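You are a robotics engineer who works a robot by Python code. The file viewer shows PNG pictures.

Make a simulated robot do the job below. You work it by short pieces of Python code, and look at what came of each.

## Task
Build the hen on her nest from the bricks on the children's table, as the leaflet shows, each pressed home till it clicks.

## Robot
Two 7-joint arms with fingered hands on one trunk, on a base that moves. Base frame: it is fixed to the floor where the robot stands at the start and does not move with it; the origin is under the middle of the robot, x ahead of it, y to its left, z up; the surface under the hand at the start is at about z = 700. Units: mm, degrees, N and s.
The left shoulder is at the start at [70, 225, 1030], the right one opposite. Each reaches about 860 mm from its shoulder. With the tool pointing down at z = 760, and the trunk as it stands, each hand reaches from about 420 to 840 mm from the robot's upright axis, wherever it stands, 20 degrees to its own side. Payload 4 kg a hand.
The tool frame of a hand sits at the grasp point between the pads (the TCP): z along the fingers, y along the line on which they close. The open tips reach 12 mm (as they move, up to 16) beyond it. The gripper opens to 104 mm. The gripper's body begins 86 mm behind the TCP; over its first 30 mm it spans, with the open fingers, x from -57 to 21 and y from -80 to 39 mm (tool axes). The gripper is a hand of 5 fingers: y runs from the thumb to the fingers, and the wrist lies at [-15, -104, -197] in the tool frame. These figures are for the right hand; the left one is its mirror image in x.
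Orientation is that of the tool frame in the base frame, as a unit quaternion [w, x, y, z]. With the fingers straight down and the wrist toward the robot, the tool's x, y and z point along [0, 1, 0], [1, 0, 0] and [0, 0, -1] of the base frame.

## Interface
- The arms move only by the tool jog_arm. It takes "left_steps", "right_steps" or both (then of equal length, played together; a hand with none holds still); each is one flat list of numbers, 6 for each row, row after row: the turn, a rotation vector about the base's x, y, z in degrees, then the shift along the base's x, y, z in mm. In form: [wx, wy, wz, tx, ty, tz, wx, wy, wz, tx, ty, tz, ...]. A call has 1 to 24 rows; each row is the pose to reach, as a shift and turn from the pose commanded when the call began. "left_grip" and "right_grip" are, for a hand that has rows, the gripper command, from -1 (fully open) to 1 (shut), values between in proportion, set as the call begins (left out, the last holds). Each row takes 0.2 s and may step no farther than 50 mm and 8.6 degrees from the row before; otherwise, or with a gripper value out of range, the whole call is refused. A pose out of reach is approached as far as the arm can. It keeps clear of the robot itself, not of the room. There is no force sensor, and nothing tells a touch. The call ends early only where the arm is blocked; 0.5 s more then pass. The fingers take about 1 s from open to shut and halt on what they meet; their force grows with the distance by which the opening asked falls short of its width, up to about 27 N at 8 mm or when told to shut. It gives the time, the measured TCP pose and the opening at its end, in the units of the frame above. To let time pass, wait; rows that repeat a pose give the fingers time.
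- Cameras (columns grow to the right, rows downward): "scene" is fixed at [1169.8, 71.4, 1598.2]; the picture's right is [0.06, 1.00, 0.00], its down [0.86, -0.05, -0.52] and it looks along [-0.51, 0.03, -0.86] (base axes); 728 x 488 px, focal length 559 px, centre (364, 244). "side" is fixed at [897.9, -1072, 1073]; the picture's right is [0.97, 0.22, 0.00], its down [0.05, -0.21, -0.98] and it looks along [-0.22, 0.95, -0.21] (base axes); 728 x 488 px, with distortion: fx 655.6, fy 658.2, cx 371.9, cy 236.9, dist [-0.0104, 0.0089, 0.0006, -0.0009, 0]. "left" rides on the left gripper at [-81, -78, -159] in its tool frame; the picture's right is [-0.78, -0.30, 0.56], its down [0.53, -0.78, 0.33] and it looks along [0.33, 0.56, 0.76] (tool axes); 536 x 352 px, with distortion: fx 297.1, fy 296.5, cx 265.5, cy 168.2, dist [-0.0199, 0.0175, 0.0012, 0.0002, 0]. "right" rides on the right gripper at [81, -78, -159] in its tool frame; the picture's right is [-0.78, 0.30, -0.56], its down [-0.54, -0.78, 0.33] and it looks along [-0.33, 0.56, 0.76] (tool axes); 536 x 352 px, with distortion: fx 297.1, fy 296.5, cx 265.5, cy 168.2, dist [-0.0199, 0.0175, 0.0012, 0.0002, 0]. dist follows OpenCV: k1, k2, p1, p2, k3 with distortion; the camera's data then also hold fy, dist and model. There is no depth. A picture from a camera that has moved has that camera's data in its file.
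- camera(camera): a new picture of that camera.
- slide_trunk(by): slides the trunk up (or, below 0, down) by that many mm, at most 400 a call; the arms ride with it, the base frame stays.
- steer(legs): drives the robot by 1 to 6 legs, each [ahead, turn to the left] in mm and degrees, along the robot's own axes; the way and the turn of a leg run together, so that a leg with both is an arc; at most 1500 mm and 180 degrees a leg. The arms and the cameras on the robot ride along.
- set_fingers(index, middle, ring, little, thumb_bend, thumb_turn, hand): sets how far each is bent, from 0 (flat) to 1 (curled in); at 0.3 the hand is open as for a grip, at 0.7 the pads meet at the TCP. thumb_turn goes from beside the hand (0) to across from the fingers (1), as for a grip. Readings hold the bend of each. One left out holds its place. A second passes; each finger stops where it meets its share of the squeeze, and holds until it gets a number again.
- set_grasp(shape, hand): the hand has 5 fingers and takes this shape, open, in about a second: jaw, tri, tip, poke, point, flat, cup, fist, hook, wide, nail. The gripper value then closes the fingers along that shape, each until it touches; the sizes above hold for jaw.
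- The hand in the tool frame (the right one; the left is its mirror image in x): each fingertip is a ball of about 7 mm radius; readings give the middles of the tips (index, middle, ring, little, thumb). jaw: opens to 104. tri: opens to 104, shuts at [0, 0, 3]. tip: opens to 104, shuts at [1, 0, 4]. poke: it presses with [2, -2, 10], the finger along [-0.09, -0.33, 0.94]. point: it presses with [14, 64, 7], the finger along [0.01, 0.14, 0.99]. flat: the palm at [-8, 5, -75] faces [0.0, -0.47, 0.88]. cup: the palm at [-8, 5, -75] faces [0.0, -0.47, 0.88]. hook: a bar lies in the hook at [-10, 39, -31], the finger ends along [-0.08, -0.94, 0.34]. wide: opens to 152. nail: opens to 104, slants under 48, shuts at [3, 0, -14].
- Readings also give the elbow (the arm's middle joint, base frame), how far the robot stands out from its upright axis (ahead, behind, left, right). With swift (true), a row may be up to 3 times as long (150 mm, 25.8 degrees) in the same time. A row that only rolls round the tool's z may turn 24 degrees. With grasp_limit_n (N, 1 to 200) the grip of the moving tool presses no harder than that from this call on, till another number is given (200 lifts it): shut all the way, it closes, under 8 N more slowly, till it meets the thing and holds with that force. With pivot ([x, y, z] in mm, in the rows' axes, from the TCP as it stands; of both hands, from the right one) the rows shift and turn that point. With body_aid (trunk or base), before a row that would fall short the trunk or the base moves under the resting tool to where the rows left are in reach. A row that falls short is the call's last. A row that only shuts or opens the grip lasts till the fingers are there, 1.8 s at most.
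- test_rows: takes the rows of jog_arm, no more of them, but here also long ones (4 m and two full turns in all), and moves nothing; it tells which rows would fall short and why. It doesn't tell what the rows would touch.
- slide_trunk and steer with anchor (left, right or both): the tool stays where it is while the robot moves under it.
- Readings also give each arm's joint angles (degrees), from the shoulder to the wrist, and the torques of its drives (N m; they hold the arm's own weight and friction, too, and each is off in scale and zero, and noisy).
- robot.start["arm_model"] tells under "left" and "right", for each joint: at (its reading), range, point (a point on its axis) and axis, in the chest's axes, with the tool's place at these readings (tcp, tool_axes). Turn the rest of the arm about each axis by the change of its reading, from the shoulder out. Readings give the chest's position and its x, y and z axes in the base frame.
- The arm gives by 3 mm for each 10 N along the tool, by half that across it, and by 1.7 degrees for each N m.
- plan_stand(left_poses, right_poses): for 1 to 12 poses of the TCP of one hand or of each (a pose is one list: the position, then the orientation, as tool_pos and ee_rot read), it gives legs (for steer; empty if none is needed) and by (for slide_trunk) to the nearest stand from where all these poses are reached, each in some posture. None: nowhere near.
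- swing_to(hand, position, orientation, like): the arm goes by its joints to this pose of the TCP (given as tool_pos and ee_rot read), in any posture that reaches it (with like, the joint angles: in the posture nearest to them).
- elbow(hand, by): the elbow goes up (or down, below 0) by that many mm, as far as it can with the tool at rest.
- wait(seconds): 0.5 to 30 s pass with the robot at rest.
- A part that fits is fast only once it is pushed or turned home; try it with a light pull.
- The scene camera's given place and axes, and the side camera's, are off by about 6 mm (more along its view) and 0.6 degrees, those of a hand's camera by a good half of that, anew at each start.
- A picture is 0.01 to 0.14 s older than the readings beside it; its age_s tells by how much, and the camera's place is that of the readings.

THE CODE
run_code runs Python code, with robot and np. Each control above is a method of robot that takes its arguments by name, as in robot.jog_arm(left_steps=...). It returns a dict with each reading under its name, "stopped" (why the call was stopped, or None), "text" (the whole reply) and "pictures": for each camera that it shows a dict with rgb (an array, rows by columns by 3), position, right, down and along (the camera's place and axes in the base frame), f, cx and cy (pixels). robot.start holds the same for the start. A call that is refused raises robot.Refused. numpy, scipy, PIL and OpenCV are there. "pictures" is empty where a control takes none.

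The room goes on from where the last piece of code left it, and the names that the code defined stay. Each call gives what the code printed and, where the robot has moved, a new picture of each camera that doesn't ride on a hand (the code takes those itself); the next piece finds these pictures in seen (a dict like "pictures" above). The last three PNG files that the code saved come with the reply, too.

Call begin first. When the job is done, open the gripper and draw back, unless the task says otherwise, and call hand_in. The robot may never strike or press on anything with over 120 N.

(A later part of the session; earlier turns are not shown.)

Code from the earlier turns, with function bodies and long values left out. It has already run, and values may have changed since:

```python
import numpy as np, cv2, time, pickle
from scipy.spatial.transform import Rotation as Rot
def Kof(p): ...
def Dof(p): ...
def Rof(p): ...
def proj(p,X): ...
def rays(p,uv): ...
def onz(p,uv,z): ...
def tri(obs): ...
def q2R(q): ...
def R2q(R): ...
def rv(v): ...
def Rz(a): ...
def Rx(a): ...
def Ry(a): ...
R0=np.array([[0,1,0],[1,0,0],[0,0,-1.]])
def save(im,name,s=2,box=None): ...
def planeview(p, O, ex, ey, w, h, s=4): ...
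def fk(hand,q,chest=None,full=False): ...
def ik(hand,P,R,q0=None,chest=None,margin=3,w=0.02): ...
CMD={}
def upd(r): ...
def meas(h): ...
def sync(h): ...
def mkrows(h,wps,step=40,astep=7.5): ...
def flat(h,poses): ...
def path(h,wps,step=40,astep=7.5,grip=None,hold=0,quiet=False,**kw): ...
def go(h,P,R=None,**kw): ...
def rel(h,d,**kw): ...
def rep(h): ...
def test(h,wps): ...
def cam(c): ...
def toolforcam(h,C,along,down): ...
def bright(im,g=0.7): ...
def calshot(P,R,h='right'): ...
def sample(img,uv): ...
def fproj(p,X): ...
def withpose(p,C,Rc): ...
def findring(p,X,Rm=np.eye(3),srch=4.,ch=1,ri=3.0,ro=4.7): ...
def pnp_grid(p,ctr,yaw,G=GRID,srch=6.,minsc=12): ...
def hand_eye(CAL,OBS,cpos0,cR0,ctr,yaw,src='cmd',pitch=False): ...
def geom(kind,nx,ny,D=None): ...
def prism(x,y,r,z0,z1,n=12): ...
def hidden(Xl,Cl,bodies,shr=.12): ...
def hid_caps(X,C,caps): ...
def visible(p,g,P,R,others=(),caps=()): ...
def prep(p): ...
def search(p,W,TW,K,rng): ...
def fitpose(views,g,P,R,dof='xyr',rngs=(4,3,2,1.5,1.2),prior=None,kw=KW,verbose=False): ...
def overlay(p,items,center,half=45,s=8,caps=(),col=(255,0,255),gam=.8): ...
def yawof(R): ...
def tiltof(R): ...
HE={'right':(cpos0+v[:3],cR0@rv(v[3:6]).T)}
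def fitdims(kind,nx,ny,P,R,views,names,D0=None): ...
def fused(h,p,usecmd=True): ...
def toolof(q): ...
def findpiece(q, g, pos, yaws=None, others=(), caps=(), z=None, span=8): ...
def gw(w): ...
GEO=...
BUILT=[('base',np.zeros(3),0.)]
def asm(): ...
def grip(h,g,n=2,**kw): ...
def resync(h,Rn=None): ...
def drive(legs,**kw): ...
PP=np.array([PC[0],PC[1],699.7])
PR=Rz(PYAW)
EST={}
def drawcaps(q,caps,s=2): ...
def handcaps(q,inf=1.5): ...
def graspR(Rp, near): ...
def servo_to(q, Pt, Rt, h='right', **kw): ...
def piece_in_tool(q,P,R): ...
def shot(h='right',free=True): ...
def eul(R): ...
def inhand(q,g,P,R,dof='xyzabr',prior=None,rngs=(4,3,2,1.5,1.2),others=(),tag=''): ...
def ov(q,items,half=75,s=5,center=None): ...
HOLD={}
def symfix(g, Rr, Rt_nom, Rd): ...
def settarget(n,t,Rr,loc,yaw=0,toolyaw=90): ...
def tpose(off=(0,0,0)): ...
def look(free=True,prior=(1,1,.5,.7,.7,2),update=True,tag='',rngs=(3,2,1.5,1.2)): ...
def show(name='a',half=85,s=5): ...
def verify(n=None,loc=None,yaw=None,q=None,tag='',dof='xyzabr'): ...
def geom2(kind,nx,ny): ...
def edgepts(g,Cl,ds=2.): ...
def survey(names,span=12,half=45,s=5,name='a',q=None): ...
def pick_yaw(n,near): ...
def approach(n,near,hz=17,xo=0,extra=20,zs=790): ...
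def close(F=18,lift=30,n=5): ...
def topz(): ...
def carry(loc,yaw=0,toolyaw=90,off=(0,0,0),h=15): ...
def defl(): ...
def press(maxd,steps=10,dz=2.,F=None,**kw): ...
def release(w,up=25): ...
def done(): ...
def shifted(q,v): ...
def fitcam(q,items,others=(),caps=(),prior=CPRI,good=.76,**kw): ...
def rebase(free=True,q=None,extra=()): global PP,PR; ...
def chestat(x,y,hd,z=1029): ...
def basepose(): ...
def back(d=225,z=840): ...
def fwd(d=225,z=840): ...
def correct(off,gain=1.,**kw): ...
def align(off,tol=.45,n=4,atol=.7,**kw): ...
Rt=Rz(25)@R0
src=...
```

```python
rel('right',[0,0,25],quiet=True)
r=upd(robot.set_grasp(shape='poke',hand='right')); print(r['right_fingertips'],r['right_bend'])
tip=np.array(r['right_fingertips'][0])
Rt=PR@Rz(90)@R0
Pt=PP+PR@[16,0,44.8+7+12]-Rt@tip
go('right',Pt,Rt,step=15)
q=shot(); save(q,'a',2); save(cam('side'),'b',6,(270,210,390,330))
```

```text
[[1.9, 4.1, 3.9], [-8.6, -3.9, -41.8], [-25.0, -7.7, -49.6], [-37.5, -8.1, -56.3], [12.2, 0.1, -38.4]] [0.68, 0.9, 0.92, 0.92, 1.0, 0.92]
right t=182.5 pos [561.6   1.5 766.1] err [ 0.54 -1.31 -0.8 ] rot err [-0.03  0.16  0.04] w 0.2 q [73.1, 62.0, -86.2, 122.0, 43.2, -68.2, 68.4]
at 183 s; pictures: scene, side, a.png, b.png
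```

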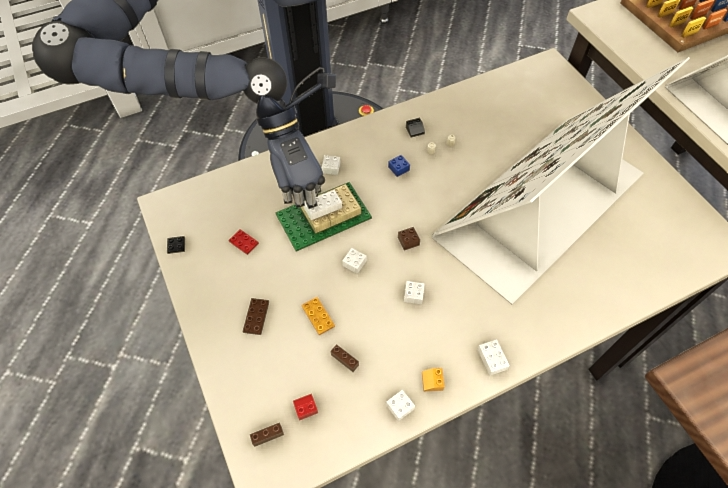

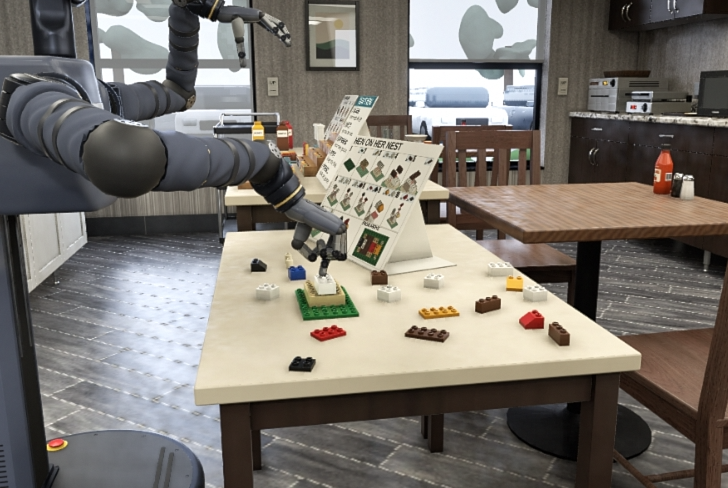

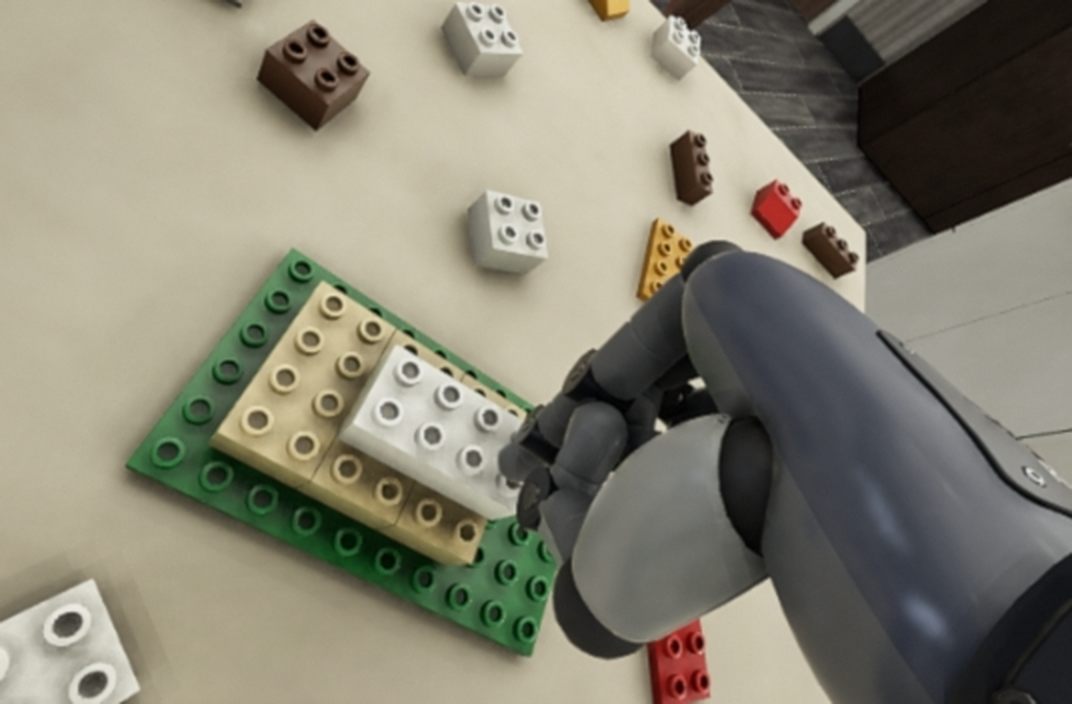

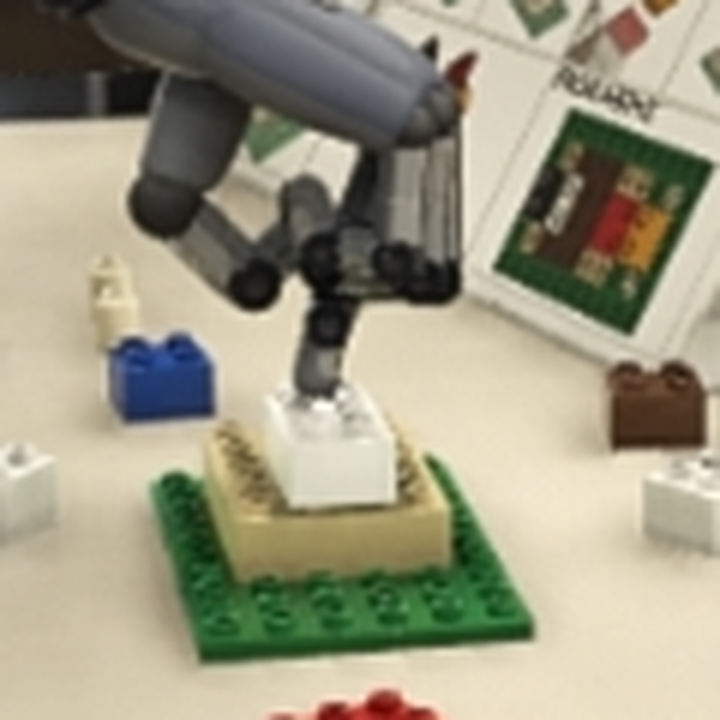

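```python
Pt_,Rt_=toolof(q); X=onz(q,[(261.5,231)],Pt_[2]-3.5)[0]; print(Rt_.T@(X-Pt_), fproj(q,(Pt_+Rt_@tip)[None]))
im=overlay(q,[],Pt_,40,10); 
save(im,'b',1)
lib14=r'''
POKE=np.array([2,.5,3.5])
def poke(x,y,ztop,dmax,toolyaw=90,start=12,dz=2.5,Rtilt=np.eye(3),items=None):
    Rt=PR@Rtilt@Rz(toolyaw)@R0; Pt=PP+PR@[x,y,ztop+7+start]-Rt@POKE
    go('right',Pt,Rt,step=15,quiet=True)
    q=shot(); q,info=fitcam(q,asm(),items or [],handcaps(q)); print('cam',info['d'],info['inl'])
    servo_to(q,Pt-[0,0,start-6],Rt,step=6,quiet=True); top=CMD['right']
    for k in range(14):
        rel('right',[0,0,-dz],quiet=True); q=shot(free=False); q,info=fitcam(q,asm(),items or [],handcaps(q),good=.6); P,R=toolof(q)
        d=P[2]-CMD['right'][0][2]; print('ball-bottom',PR.T@(P+R@POKE-PP)-[x,y,ztop+7],'defl %.1f'%d,q['tips'][0],info['inl'])
        if d>dmax: break
    go('right',top[0]+[0,0,start],step=8,quiet=True)
'''
open('lib14.py','w').write(lib14); exec(lib14)
```

```text
[-0.03 -1.04  3.5 ] [[261.32 222.73]]
at 183 s; pictures: b.png
```

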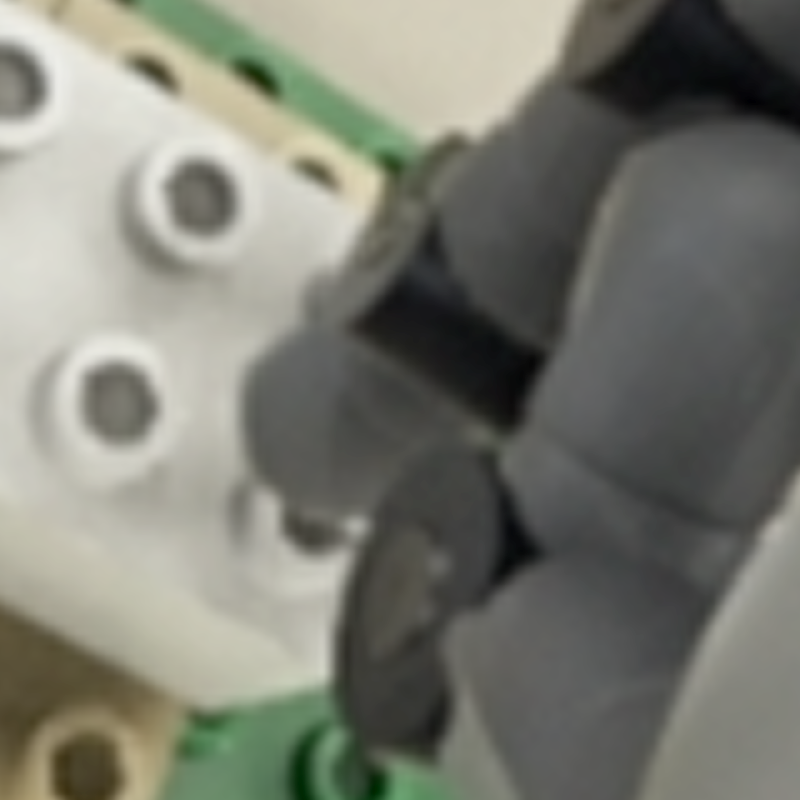

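```python
POKE=np.array([1.3,0,3.5])
it=(GEO['w24'],PP+PR@[0,0,25.6+1.5],PR)
poke(16,0,44.8,11,items=[it])
go('right',CMD['right'][0]+PR@[35,0,15],quiet=True)
q,it,A=verify(); save(np.hstack([ov(q,[it]+A),overlay(q,[],it[1]+[0,0,10],75,5)]),'a',1)
```

```text
cam [ 0.65  0.64 -0.76  0.1  -0.08  0.14] 0.81
ball-bottom [0.29 0.22 4.35] defl -0.1 [ 2.4 -0.6  2.9] 0.79
ball-bottom [0.5  0.53 3.  ] defl 1.0 [ 3.4 -1.3  2.5] 0.81
ball-bottom [0.27 1.11 2.74] defl 3.3 [ 3.1 -1.3  2.3] 0.8
ball-bottom [0.35 1.41 2.12] defl 5.2 [ 3.6 -1.5  2.1] 0.78
ball-bottom [0.64 1.46 0.75] defl 6.3 [ 3.6 -1.5  2.1] 0.78
ball-bottom [0.58 1.46 1.17] defl 9.2 [ 2.6 -0.7  3. ] 0.79
ball-bottom [0.65 1.67 1.  ] defl 11.5 [ 2.6 -0.7  3. ] 0.8
 w24 6dof [-0.04 -0.13  1.2 ] [-1.93 -1.23 -0.29] inl 0.93 | z only 1.78 inl 0.51 | cam [-6.79 -0.79 -0.3  -2.11] 0.82
at 190 s; pictures: scene, side, a.png
```

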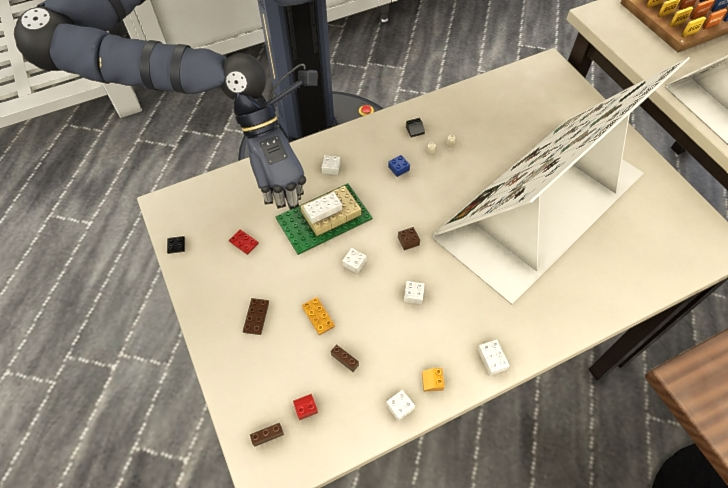

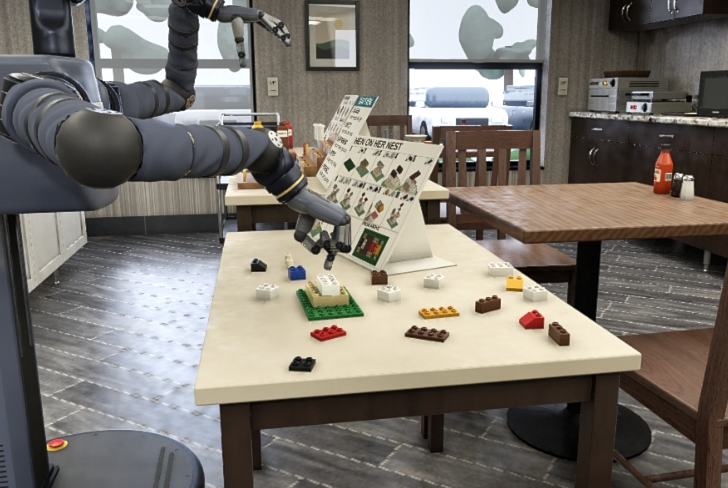

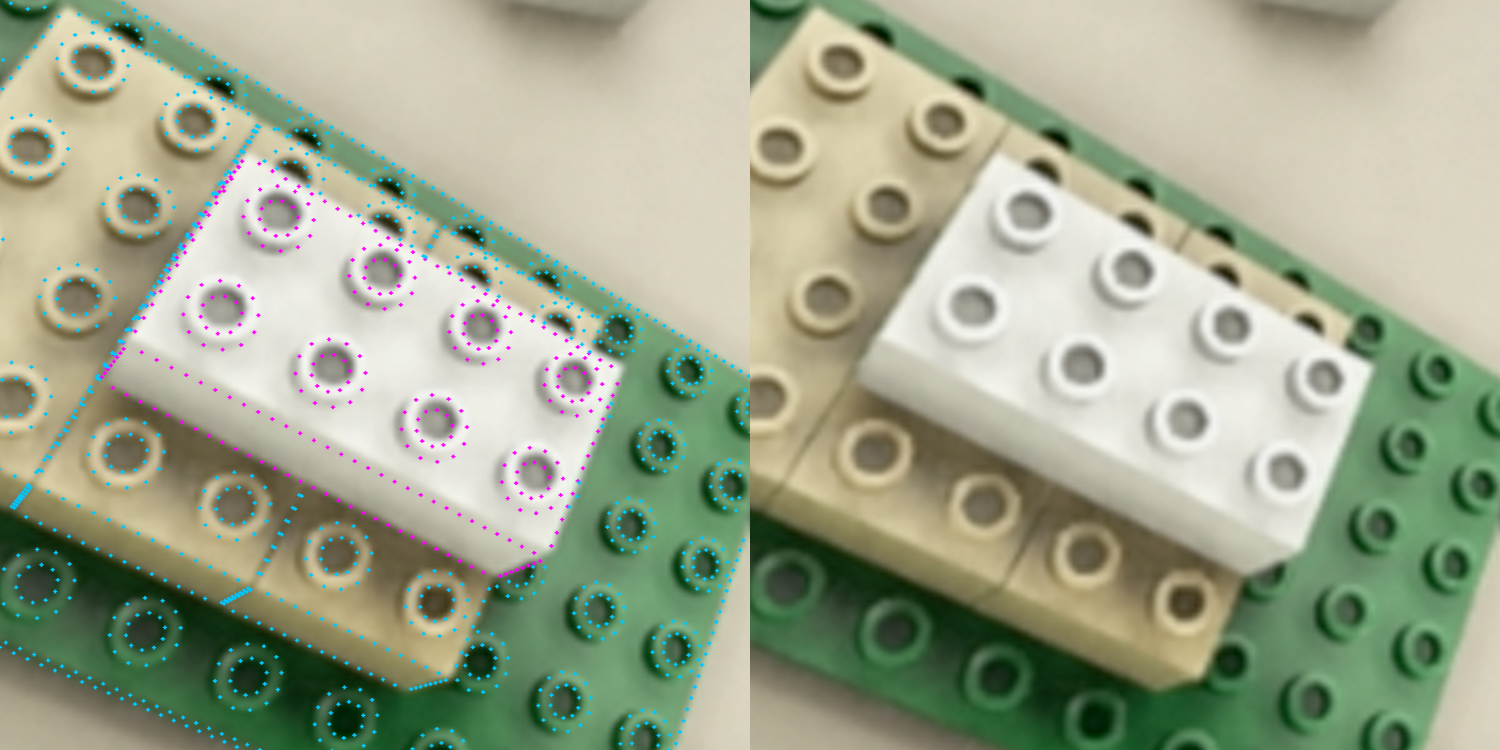

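```python
rebase(); rebase()
def viewpose(az,el,dist,tgt,px=(200,150),roll=0):
    # camera at azimuth az (plate frame), elevation el, with the target near pixel px
    d=PR@np.array([np.cos(np.radians(az))*np.cos(np.radians(el)),np.sin(np.radians(az))*np.cos(np.radians(el)),np.sin(np.radians(el))])
    T=PP+PR@np.array(tgt,float); C=T+dist*d; a=-d; dn=np.array([0,0,-1.]); dn=dn-a*(a@dn); dn/=np.linalg.norm(dn); dn=rv(a*roll)@dn; Rc=np.array([np.cross(dn,a),dn,a])
    v=np.array([(px[0]-265.5)/297,(px[1]-168)/297,1]); v/=np.linalg.norm(v); ax=np.cross([0,0,1],v); Q=Rot.from_rotvec(ax/max(np.linalg.norm(ax),1e-9)*np.arccos(v[2])).as_matrix()
    Rc=Q@Rc; R=Rc.T@HE['right'][1]; return C-R@HE['right'][0],R
def boxpts(P,R): return np.array([[x,y,z] for x in(-58,-15,24) for y in(-55,0,45) for z in(-129,-60,-12)]+[[2,0,11]])@R.T+P
for az,el,roll,px in [(-90,25,-30,(150,150)),(-90,20,-45,(130,200)),(-60,25,-30,(150,150)),(-90,25,-60,(130,200))]:
    P,R=viewpose(az,el,230,[0,0,30],px,roll); qq,e=ik('right',P,R); B=(boxpts(P,R)-PP)@PR
    print(az,el,roll,PR.T@(P-PP),B.min(0),B.max(0),qq,round(e))
save(cam('side'),'b',10,(290,255,370,325))
```

```text
plate [562.04  21.02 699.2 ] -63.0 0.8 [-6.6  -0.73 -0.24  0.09 -0.17 -2.13]
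plate [561.86  20.97 699.2 ] -62.99 0.8 [ 0.17  0.04 -0.18  0.09 -0.15 -0.01]
-90 25 -30 [ 83.56 -53.89  45.5 ] [  57.05 -178.03   17.73] [148.02 -25.35 176.02] [ 50.69  81.06 -98.83 130.72 -41.09 -56.09 119.34] 0
-90 20 -45 [ 69.95 -36.64  87.72] [  31.87 -174.45   48.18] [138.72 -12.24 212.93] [  53.7    80.53 -101.92  129.42  -59.24  -56.83  114.21] 0
-60 25 -30 [99.31 -4.89 45.5 ] [  66.72 -122.18   17.73] [212.56  48.58 176.02] [ 48.41  82.43 -84.79 107.31  65.41  17.43   9.41] 0
-90 25 -60 [ 56.78 -24.42 105.82] [   0.46 -160.28   69.45] [131.92   8.69 243.32] [ 56.84  81.95 -94.95 132.85 -42.42 -44.77  89.68] 0
at 190 s; pictures: b.png
```

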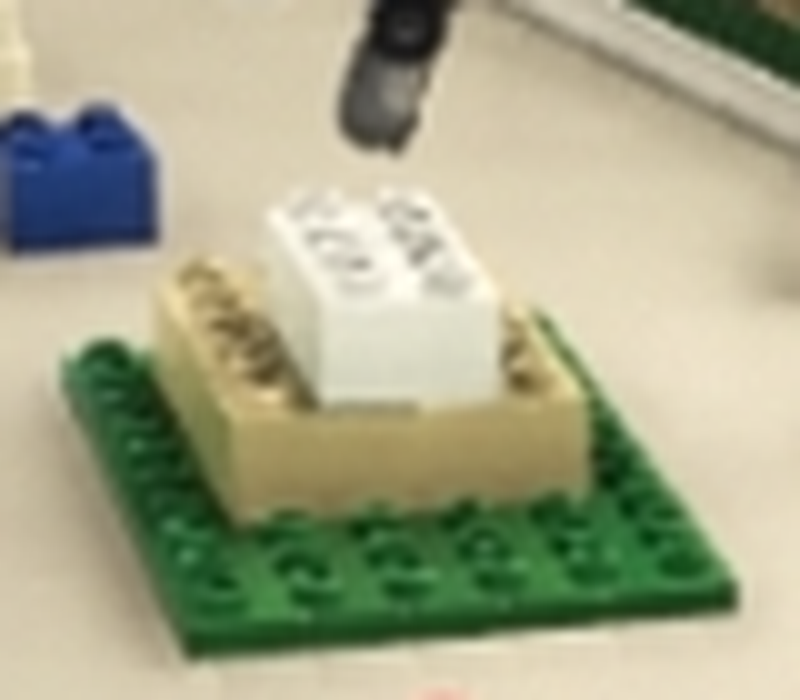

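```python
POKE=np.array([2,0.5,3.])
it=(GEO['w24'],PP+PR@[0,0,25.6+1.],PR)
poke(24,-8,49.1,8,items=[it],dz=2)
go('right',CMD['right'][0]+PR@[25,0,10],quiet=True)
q,it,A=verify(); save(np.hstack([ov(q,[it]+A),overlay(q,[],it[1]+[0,0,10],75,5)]),'a',1); save(cam('side'),'b',10,(290,255,370,325))
```

```text
cam [ 0.21  0.35  0.02  0.03 -0.08 -0.14] 0.82
ball-bottom [-0.02  0.63  3.3 ] defl -0.3 [2.3 1.7 3. ] 0.81
ball-bottom [-0.81  1.42  2.03] defl 0.5 [ 1.8 -0.5  3.8] 0.8
ball-bottom [-0.53  1.51  1.43] defl 1.9 [ 3.3 -1.   2.6] 0.81
ball-bottom [-0.67  2.02  1.53] defl 4.0 [ 3.3 -1.   2.6] 0.82
ball-bottom [-0.59  2.33  1.23] defl 5.7 [ 3.3 -1.   2.6] 0.8
ball-bottom [-0.25  1.88  0.82] defl 7.2 [ 3.3 -1.   2.6] 0.81
ball-bottom [-0.42  2.23  0.72] defl 9.1 [ 3.3 -1.   2.6] 0.82
 w24 6dof [ 0.04 -0.07  0.96] [ 0.18 -0.68 -0.32] inl 0.92 | z only 0.66 inl 0.91 | cam [-4.06  0.27 -0.57 -0.6 ] 0.81
at 198 s; pictures: scene, side, a.png, b.png
```

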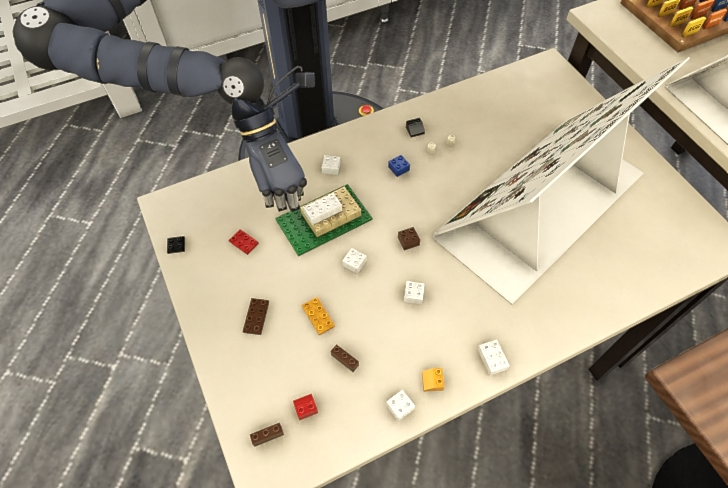

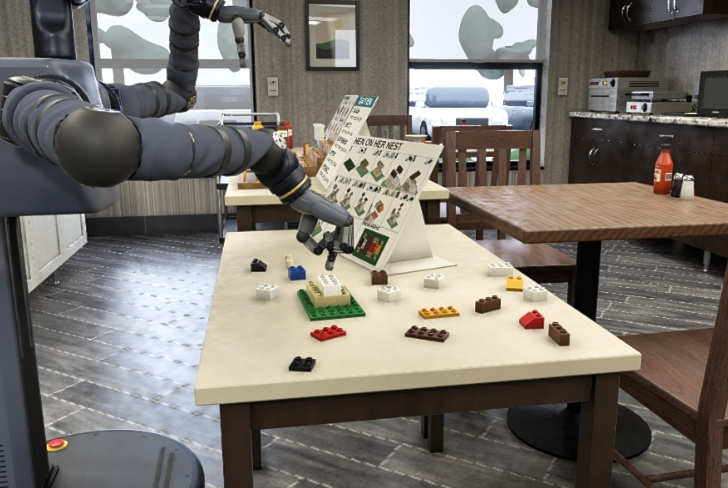

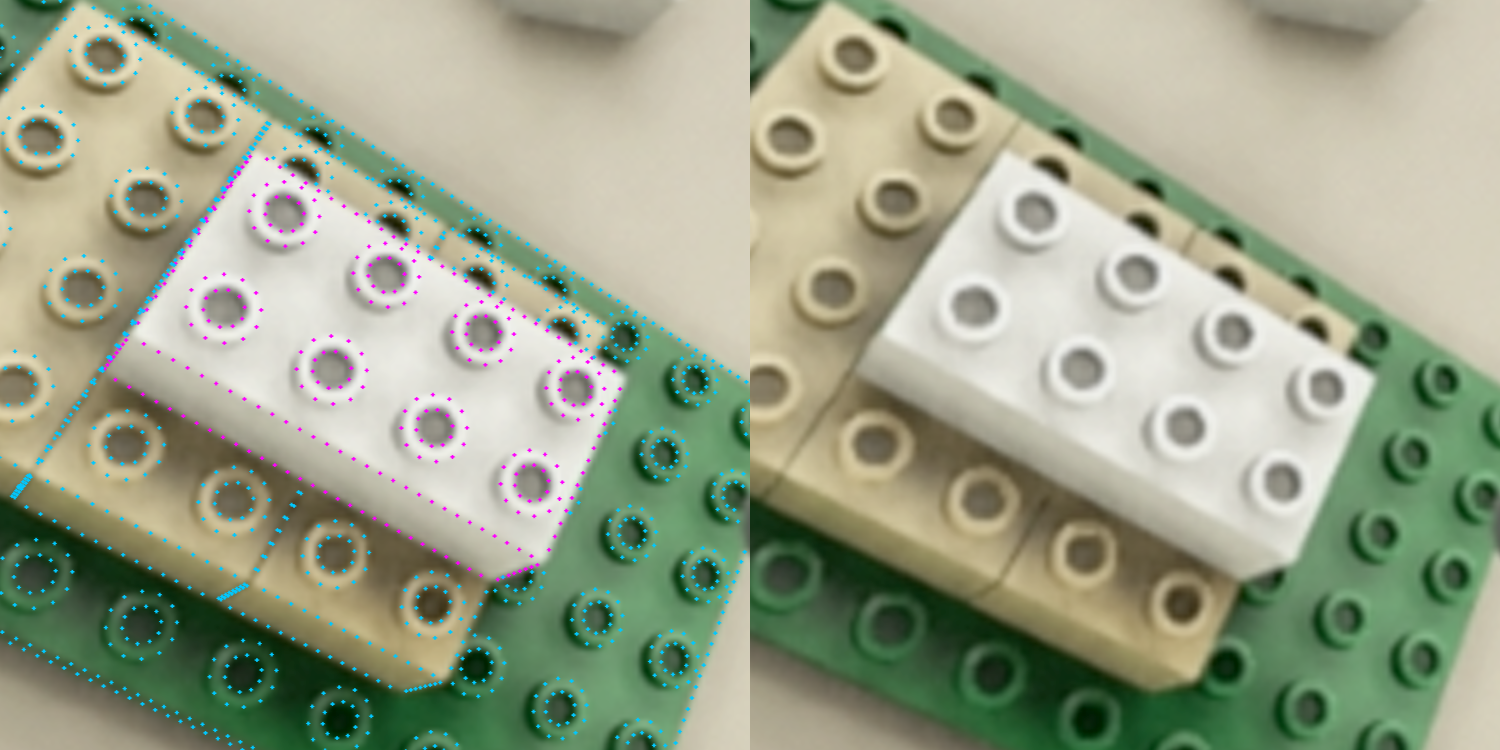

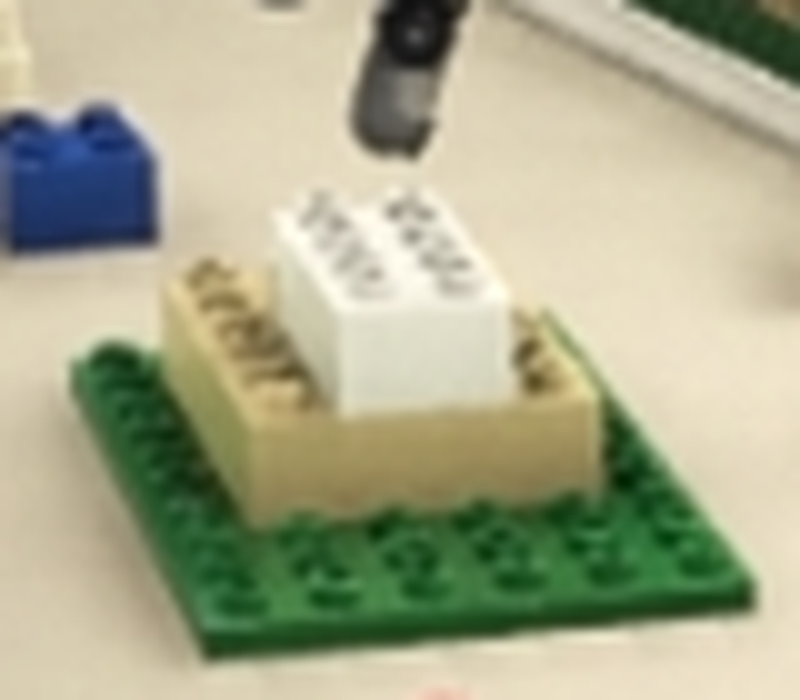

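```python
rebase(); rebase()
P,R=viewpose(-90,15,225,[0,0,30],(130,200),-55); B=(boxpts(P,R)-PP)@PR; print(B.min(0),B.max(0))
home=CMD['right']
wps=[(home[0]+[0,0,50],home[1]),(P+[0,0,40],R),(P,R)]
print(test('right',wps))
path('right',wps)
q=shot(); q,it,A=verify(q=q)
def faceview(q,y,x0,x1,z0,z1,s=8): return planeview(q,PP+PR@[x0,y,z1],PR[:,0],[0,0,-1.],x1-x0,z1-z0,s)
save(faceview(q,-16,-90,90,-15,65),'a',1); save(ov(q,[it]+A,100,4),'b',1)
```

```text
plate [564.59  20.31 699.2 ] -62.35 0.8 [-3.27  0.49 -0.37  0.07 -0.09 -0.64]
plate [564.8   20.38 699.2 ] -62.37 0.81 [-0.19 -0.07 -0.42  0.08 -0.09  0.01]
[  11.04 -174.4    49.73] [135.22 -12.26 218.53]
every row is in reach
right fingertips at the last pose, as now bent (base frame): [[565.0, -48.0, 791.0], [530.0, -74.0, 819.0], [532.0, -90.0, 826.0], [533.0, -102.0, 834.0], [527.0, -61.0, 811.0]]
right t=200.8 pos [565.4 -49.9 792.2] err [ 1.89 -0.02 -1.14] rot err [-0.08 -0.23 -0.09] w 0.2 q [45.6, 79.4, -93.5, 127.2, -66.5, -54.9, 107.8]
 w24 6dof [-0.42  0.29  0.56] [ 0.33  0.24 -0.41] inl 0.78 | z only 0.56 inl 0.72 | cam [-0.15 -0.06 -0.64 -0.03] 0.74
at 201 s; pictures: scene, side, a.png, b.png
```

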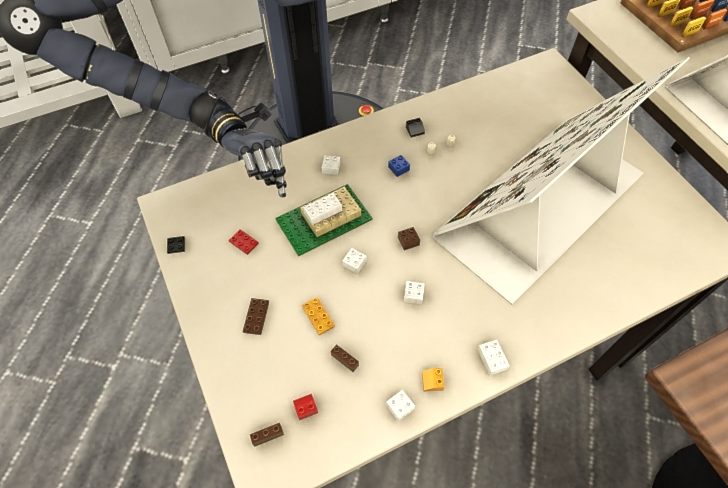

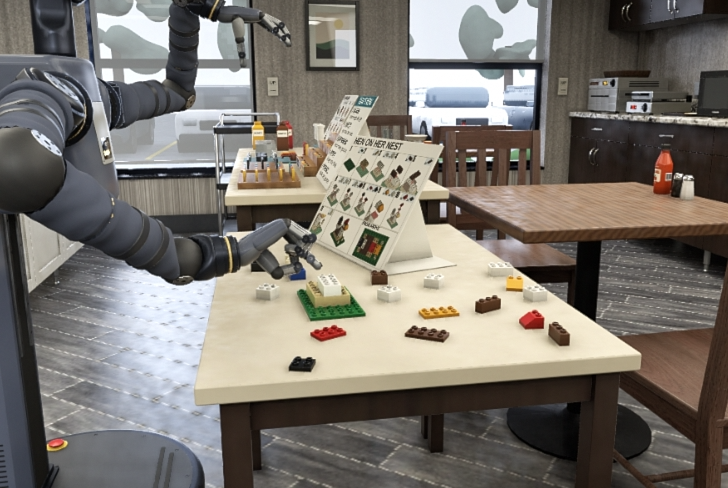

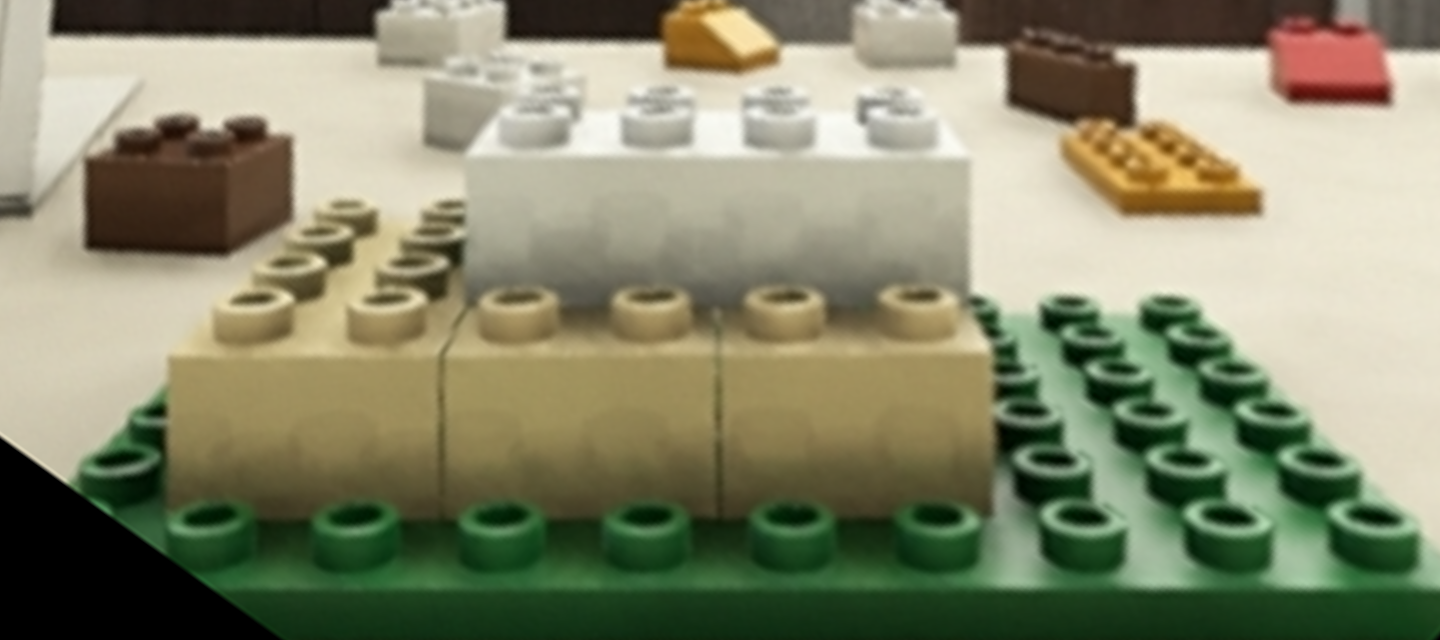

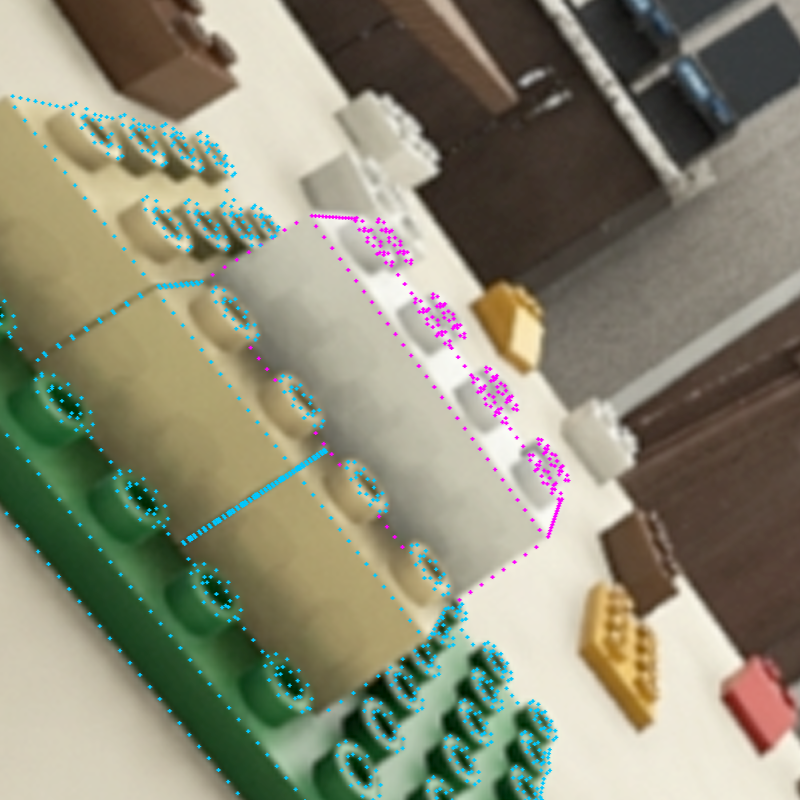

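```python
qlow=q
def edgez(q,y,xs,z,rng=2.5,dirn=np.array([1.,0,0])):
    X=np.array([[x,y,z] for x in xs],float); W=X@PR.T+PP; m,n,st=search(q,W,np.tile(PR@dirn,(len(W),1)),np.zeros(len(W),int),rng)
    d=((fproj(q,W+[0,0,1.])-fproj(q,W))*n).sum(1); dz=((m-fproj(q,W))*n).sum(1)/d; return dz,st
for nm,y,x0,x1,z in [('plate bottom',-47.8,-30,60,0),('plate top',-47.8,-40,70,6.4),('tanC top',-31.8,-62,-34,25.6),('tanB top',-31.8,-30,-2,25.6),('tanA top',-31.8,2,30,25.6),('w top',-15.8,-30,30,44.8),('w top far',15.8,-30,30,44.8),('w bottom',-15.8,-16,16,25.6),('tan bottom',-31.8,-48,16,6.4)]:
    xs=np.linspace(x0,x1,13) if 'bottom' not in nm or 'plate' in nm else np.array([x+o for x in np.arange(x0,x1+1,16) for o in(-1,0,1)])
    dz,st=edgez(q,y,xs,z); print(nm,'med %.2f'%np.median(dz),np.round(dz,1),int(np.median(st)))
for n_,t_,y_ in BUILT[1:]: verify(n_,t_,y_,q=q)
```

```text
plate bottom med 0.58 [0.6 0.6 0.6 0.6 0.6 0.6 0.6 0.6 0.6 0.5 0.5 0.6 0.6] 77
plate top med -0.02 [-0.1 -0.  -0.  -0.  -0.  -0.2 -0.1 -0.1  0.   0.1 -0.  -0.  -0. ] 38
tanC top med -0.03 [ 0.   0.  -0.2  1.2 -0.2 -0.  -0.   0.1 -0.  -0.2 -0.2 -0.2 -0. ] 23
tanB top med 0.02 [-0.1  0.   0.  -0.1 -0.  -0.1  0.   0.   0.   0.   0.2  0.2  0.2] 20
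tanA top med 0.09 [-0.   0.1  0.   0.2  0.1  0.   0.1  0.1  0.3  0.4  0.4  0.4  0.5] 20
w top med 0.48 [0.7 0.4 0.6 0.6 0.5 0.5 0.5 0.4 0.2 0.5 0.3 0.3 0.4] 23
w top far med 0.13 [-0.6  0.3 -0.8  1.   0.1 -0.4  0.7 -0.4  0.1  0.5 -1.3  0.2 -0.7] 29
w bottom med 0.65 [-0.5  1.2 -0.1  0.6  0.7  0.5  1.2  1.1  1.1] 15
tan bottom med 0.54 [0.4 0.5 0.5 0.5 0.4 0.4 0.5 0.6 0.6 0.6 0.6 0.5 0.6 0.7 0.7] 41
 tanA 6dof [ 1.41 -4.38  0.77] [-1.47 -1.45 -3.25] inl 0.61 | z only 0.28 inl 0.77 | cam [ 0.13 -0.11 -0.    0.11] 0.73
 tanB 6dof [ 1.48  2.02 -0.36] [ 0.29 -1.37 -2.86] inl 0.66 | z only 0.04 inl 0.55 | cam [ 0.05  0.01 -0.02  0.  ] 0.75
 tanC 6dof [ 0.69 -2.84  0.78] [-0.17 -0.06  0.51] inl 0.72 | z only 0.02 inl 0.69 | cam [-0.1   0.    0.03 -0.01] 0.73
at 201 s; pictures: none, as the robot has not moved
```

```python
lib15=r'''
def regrip(n,loc,yaw,w,hz=18.5,xo=0,toolyaw=90,F=27,extra=16):
    g=GEO[n]; loc=np.array(loc,float); Rt=PR@Rz(toolyaw)@R0; Pp=PP+PR@loc; Pt=Pp+PR@[xo,0,hz]
    HOLD.update(n=n,loc=loc,yaw=yaw,t=Rt.T@(Pp-Pt),Rr=Rt.T@PR@Rz(yaw))
    go('right',Pt+[0,0,22],Rt,grip=gw(w+extra),step=20,hold=2,quiet=True)
    q,it,A=verify(tag='pre'); servo_to(q,Pt+[0,0,3],Rt,step=8,quiet=True)
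    q,it,A=verify(tag='pre'); servo_to(q,Pt,Rt,step=8,quiet=True)
    grip('right',1,n=5,grasp_limit_n=F); look(free=False,prior=(2,2,.7,1,1,2),tag='held')
'''
open('lib15.py','w').write(lib15); exec(lib15)
LOWV=(P,R)
path('right',[(P+[0,0,40],R),(home[0]+[0,0,40],home[1])],quiet=True)
upd(robot.set_grasp(shape='tri',hand='right'))
regrip('w24',[0,0,25.6],0,32,hz=18.5)
press(15,steps=10,dz=2.5)
release(50); save(cam('side'),'b',10,(290,255,370,325))
```

```text
pre w24 6dof [0.28 0.27 0.21] [ 0.45 -0.42 -0.21] inl 0.89 | z only 0.49 inl 0.91 | cam [-0.31 -0.92  0.63 -0.1 ] 0.83
pre w24 6dof [0.06 0.21 0.32] [0.33 0.24 0.02] inl 0.93 | z only 0.58 inl 0.93 | cam [-0.08 -0.49 -0.17 -0.14] 0.8
held ERR [0.03 0.18 0.32] ang [0.13 0.13 0.03] | t [-0.2  -1.35 18.52] inl 0.92/216 | cam [ 1.36  0.93 -0.01  1.22] 0.8 1122 | defl [1.16 0.01 0.5 ] w 23.8
pr ERR [0.18 0.29 0.2 ] ang [ 0.28 -0.01 -0.02] | t [-0.7  -1.42 18.34] inl 0.92/205 | cam [ 1.97 -0.44  0.13  1.25] 0.8 1101 | defl [1.11 0.36 2.71] w 23.8
pr ERR [0.27 0.3  0.17] ang [ 0.32 -0.12 -0.03] | t [-0.96 -1.55 18.2 ] inl 0.90/208 | cam [ 1.83 -0.51  0.15  1.12] 0.8 1094 | defl [1.12 0.56 5.04] w 23.9
pr ERR [0.34 0.37 0.08] ang [ 0.44 -0.11 -0.1 ] | t [-1.04 -1.56 18.01] inl 0.86/207 | cam [ 1.78 -0.15 -0.97  1.14] 0.8 1086 | defl [1.14 0.59 7.26] w 23.9
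pr ERR [0.31 0.36 0.06] ang [ 0.51 -0.18 -0.22] | t [-1.04 -1.68 17.83] inl 0.85/210 | cam [ 1.79 -0.11 -0.97  1.12] 0.81 1099 | defl [1.21 0.66 9.56] w 23.9
pr ERR [ 0.3   0.58 -0.39] ang [ 0.88 -0.36  0.01] | t [-1.18 -1.74 17.58] inl 0.90/198 | cam [ 1.77  0.47 -0.14  1.03] 0.79 1122 | defl [ 1.34  0.89 11.38] w 24.3
pr ERR [ 0.42  0.77 -0.54] ang [ 1.02 -0.58  0.02] | t [-1.44 -1.86 17.4 ] inl 0.92/186 | cam [ 1.68  0.63 -0.22  1.13] 0.78 1118 | defl [ 1.52  1.15 13.56] w 24.5
pr ERR [ 0.55  0.84 -0.69] ang [ 1.07 -0.72 -0.1 ] | t [-1.66 -2.21 17.15] inl 0.91/186 | cam [ 2.41  0.51 -0.72  1.15] 0.81 1090 | defl [ 1.83  1.43 15.65] w 24.5
 w24 6dof [ 0.26  0.4  -0.07] [ 0.72 -0.9  -0.16] inl 0.88 | z only 0.04 inl 0.85 | cam [ 2.47  0.73 -0.43  1.15] 0.83
at 216 s; pictures: scene, side, a.png, b.png
```

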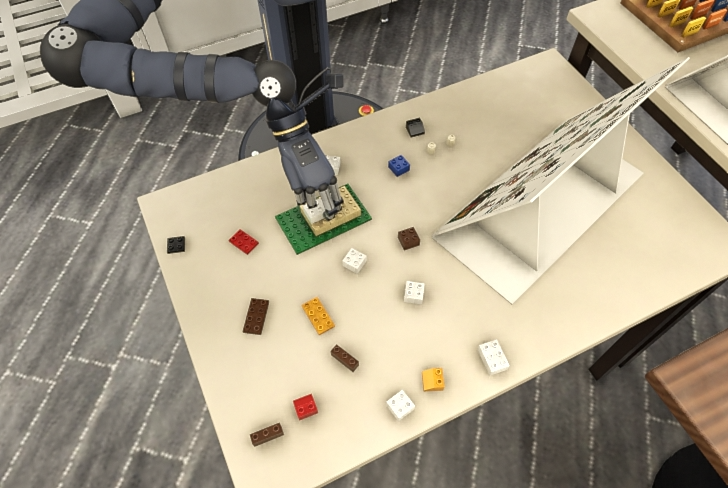

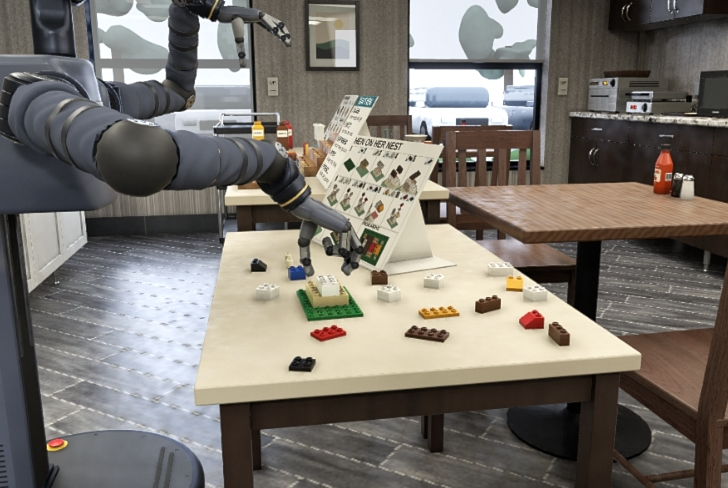

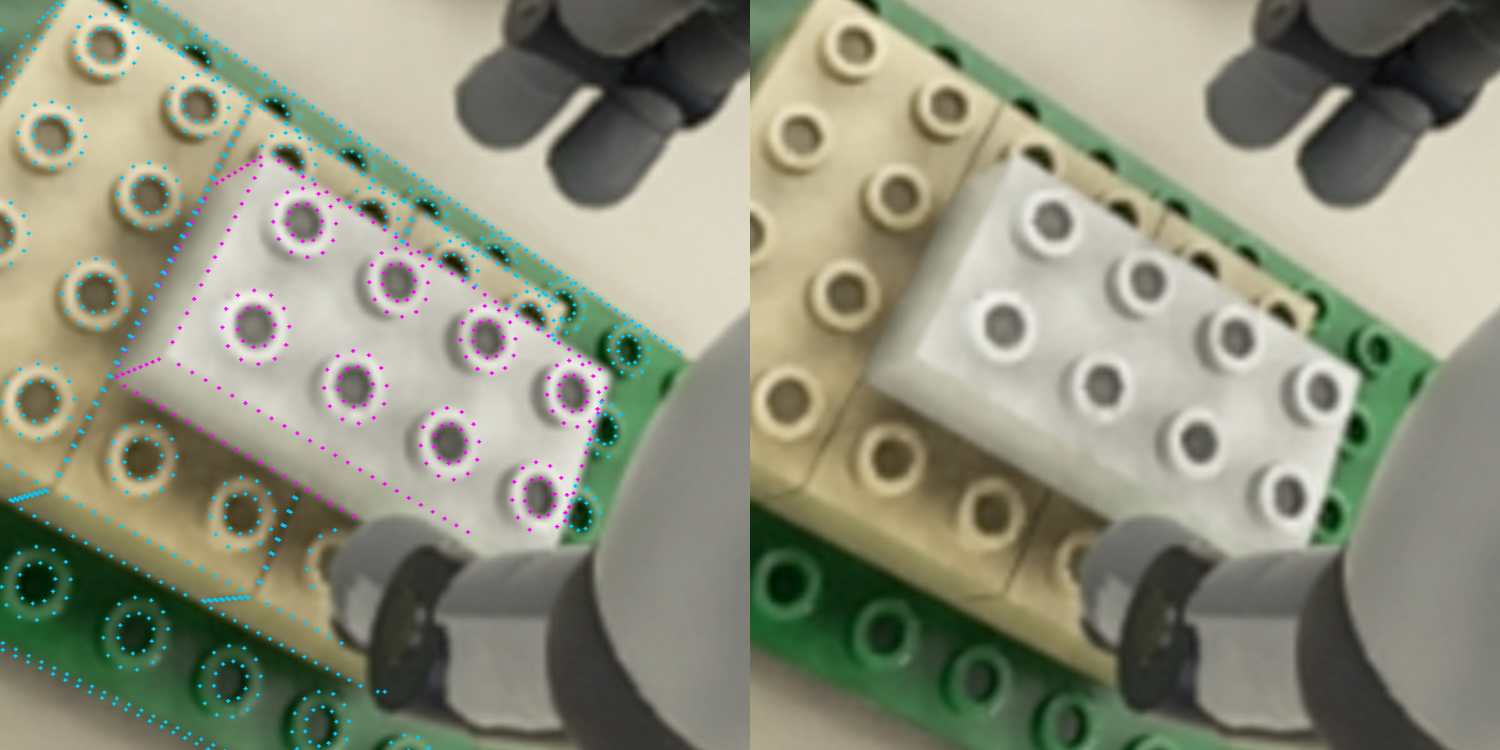

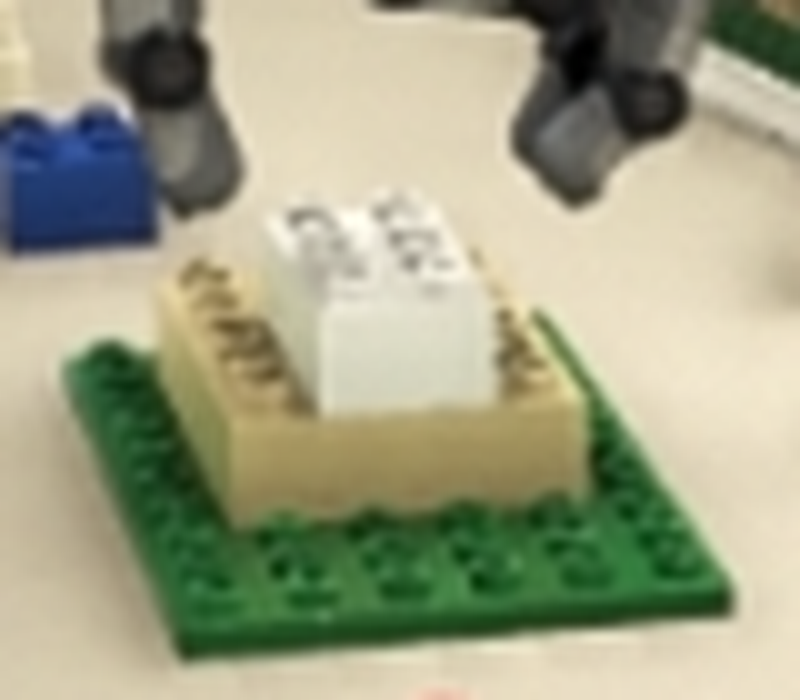

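```python
done(); rebase(); rebase()
approach('wA',50,hz=18.3,extra=20); close(F=27)
carry([-48,0,25.6],off=(-3,0,0),h=12)
align([-1,0,7],n=1); align([-0.1,0,5.5]); show()
```

```text
plate [562.18  19.78 699.2 ] -63.55 0.83 [ 2.59  0.63 -0.5   0.11 -0.17  1.18]
plate [562.09  19.78 699.2 ] -63.55 0.83 [ 0.09  0.01 -0.57  0.1  -0.16  0.  ]
hover [439.41  37.22 700.1 ] 78.41048825450203 0.9285714285714286 [70.3, 64.2, -90.8, 128.8, 60.9, -45.2, 17.1]
low in tool [-0.17  0.34 22.68] [ 0.12  0.07 -0.14] | world [439.77  37.64 700.1 ] [-0.    0.   78.49] n 184 inl 0.89 sd [0.07 0.07 0.32]
at in tool [ 0.75 -0.84 18.43] [-0.19 -0.04 -0.2 ] | world [439.15  37.21 700.1 ] [-0.    0.   78.35] n 175 inl 0.89 sd [0.08 0.06 0.37]
w 24.2 [[9.4, 19.1, 2.9], [-10.8, 19.0, 2.5]] [0.0, -20.8, 1.9]
closed in tool [ 0.49 -0.89 18.46] [ 0.03 -0.02 -1.26] | world [439.47  36.87 700.05] [ 0.02  0.23 77.36] n 143 inl 0.88 sd [0.25 0.2  0.35 0.49 0.46 0.39]
lifted in tool [ 0.29 -0.84 18.47] [-0.26 -0.05 -1.26] | world [440.49  36.71 729.95] [-0.01 -0.11 77.32] n 127 inl 0.87 sd [0.27 0.22 0.35 0.65 0.49 0.42]
high ERR [-3.79 -0.74 31.69] ang [ 0.2  -0.15 -0.3 ] | t [-0.02 -0.95 18.52] inl 0.87/148 | cam [-0.95 -0.07  0.28 -0.09] 0.85 931 | defl [-1.05  0.37 -0.06] w 23.5
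[70.6, 51.1, -85.9, 119.0, 39.3, -71.7, 72.1]
hover ERR [-2.37 -0.5  11.9 ] ang [-0.28 -0.3  -0.26] | t [-0.18 -1.07 18.49] inl 0.91/149 | cam [-1.24 -0.14 -0.03 -0.15] 0.85 802 | defl [-1.18 -0.19 -0.14] w 23.5
al ERR [-2.01  0.28  7.32] ang [-0.33 -0.54  0.27] | t [-0.27 -1.09 18.49] inl 0.91/150 | cam [-0.34  0.23 -0.11 -0.  ] 0.84 772 | defl [-0.77  0.52  0.08] w 23.5
al ERR [0.03 0.31 5.18] ang [-0.14 -0.16 -0.21] | t [-0.26 -1.11 18.44] inl 0.91/146 | cam [-0.85 -0.3  -0.5  -0.04] 0.86 786 | defl [-0.51  0.12 -0.37] w 23.5
at 229 s; pictures: scene, side, b.png, a.png
```

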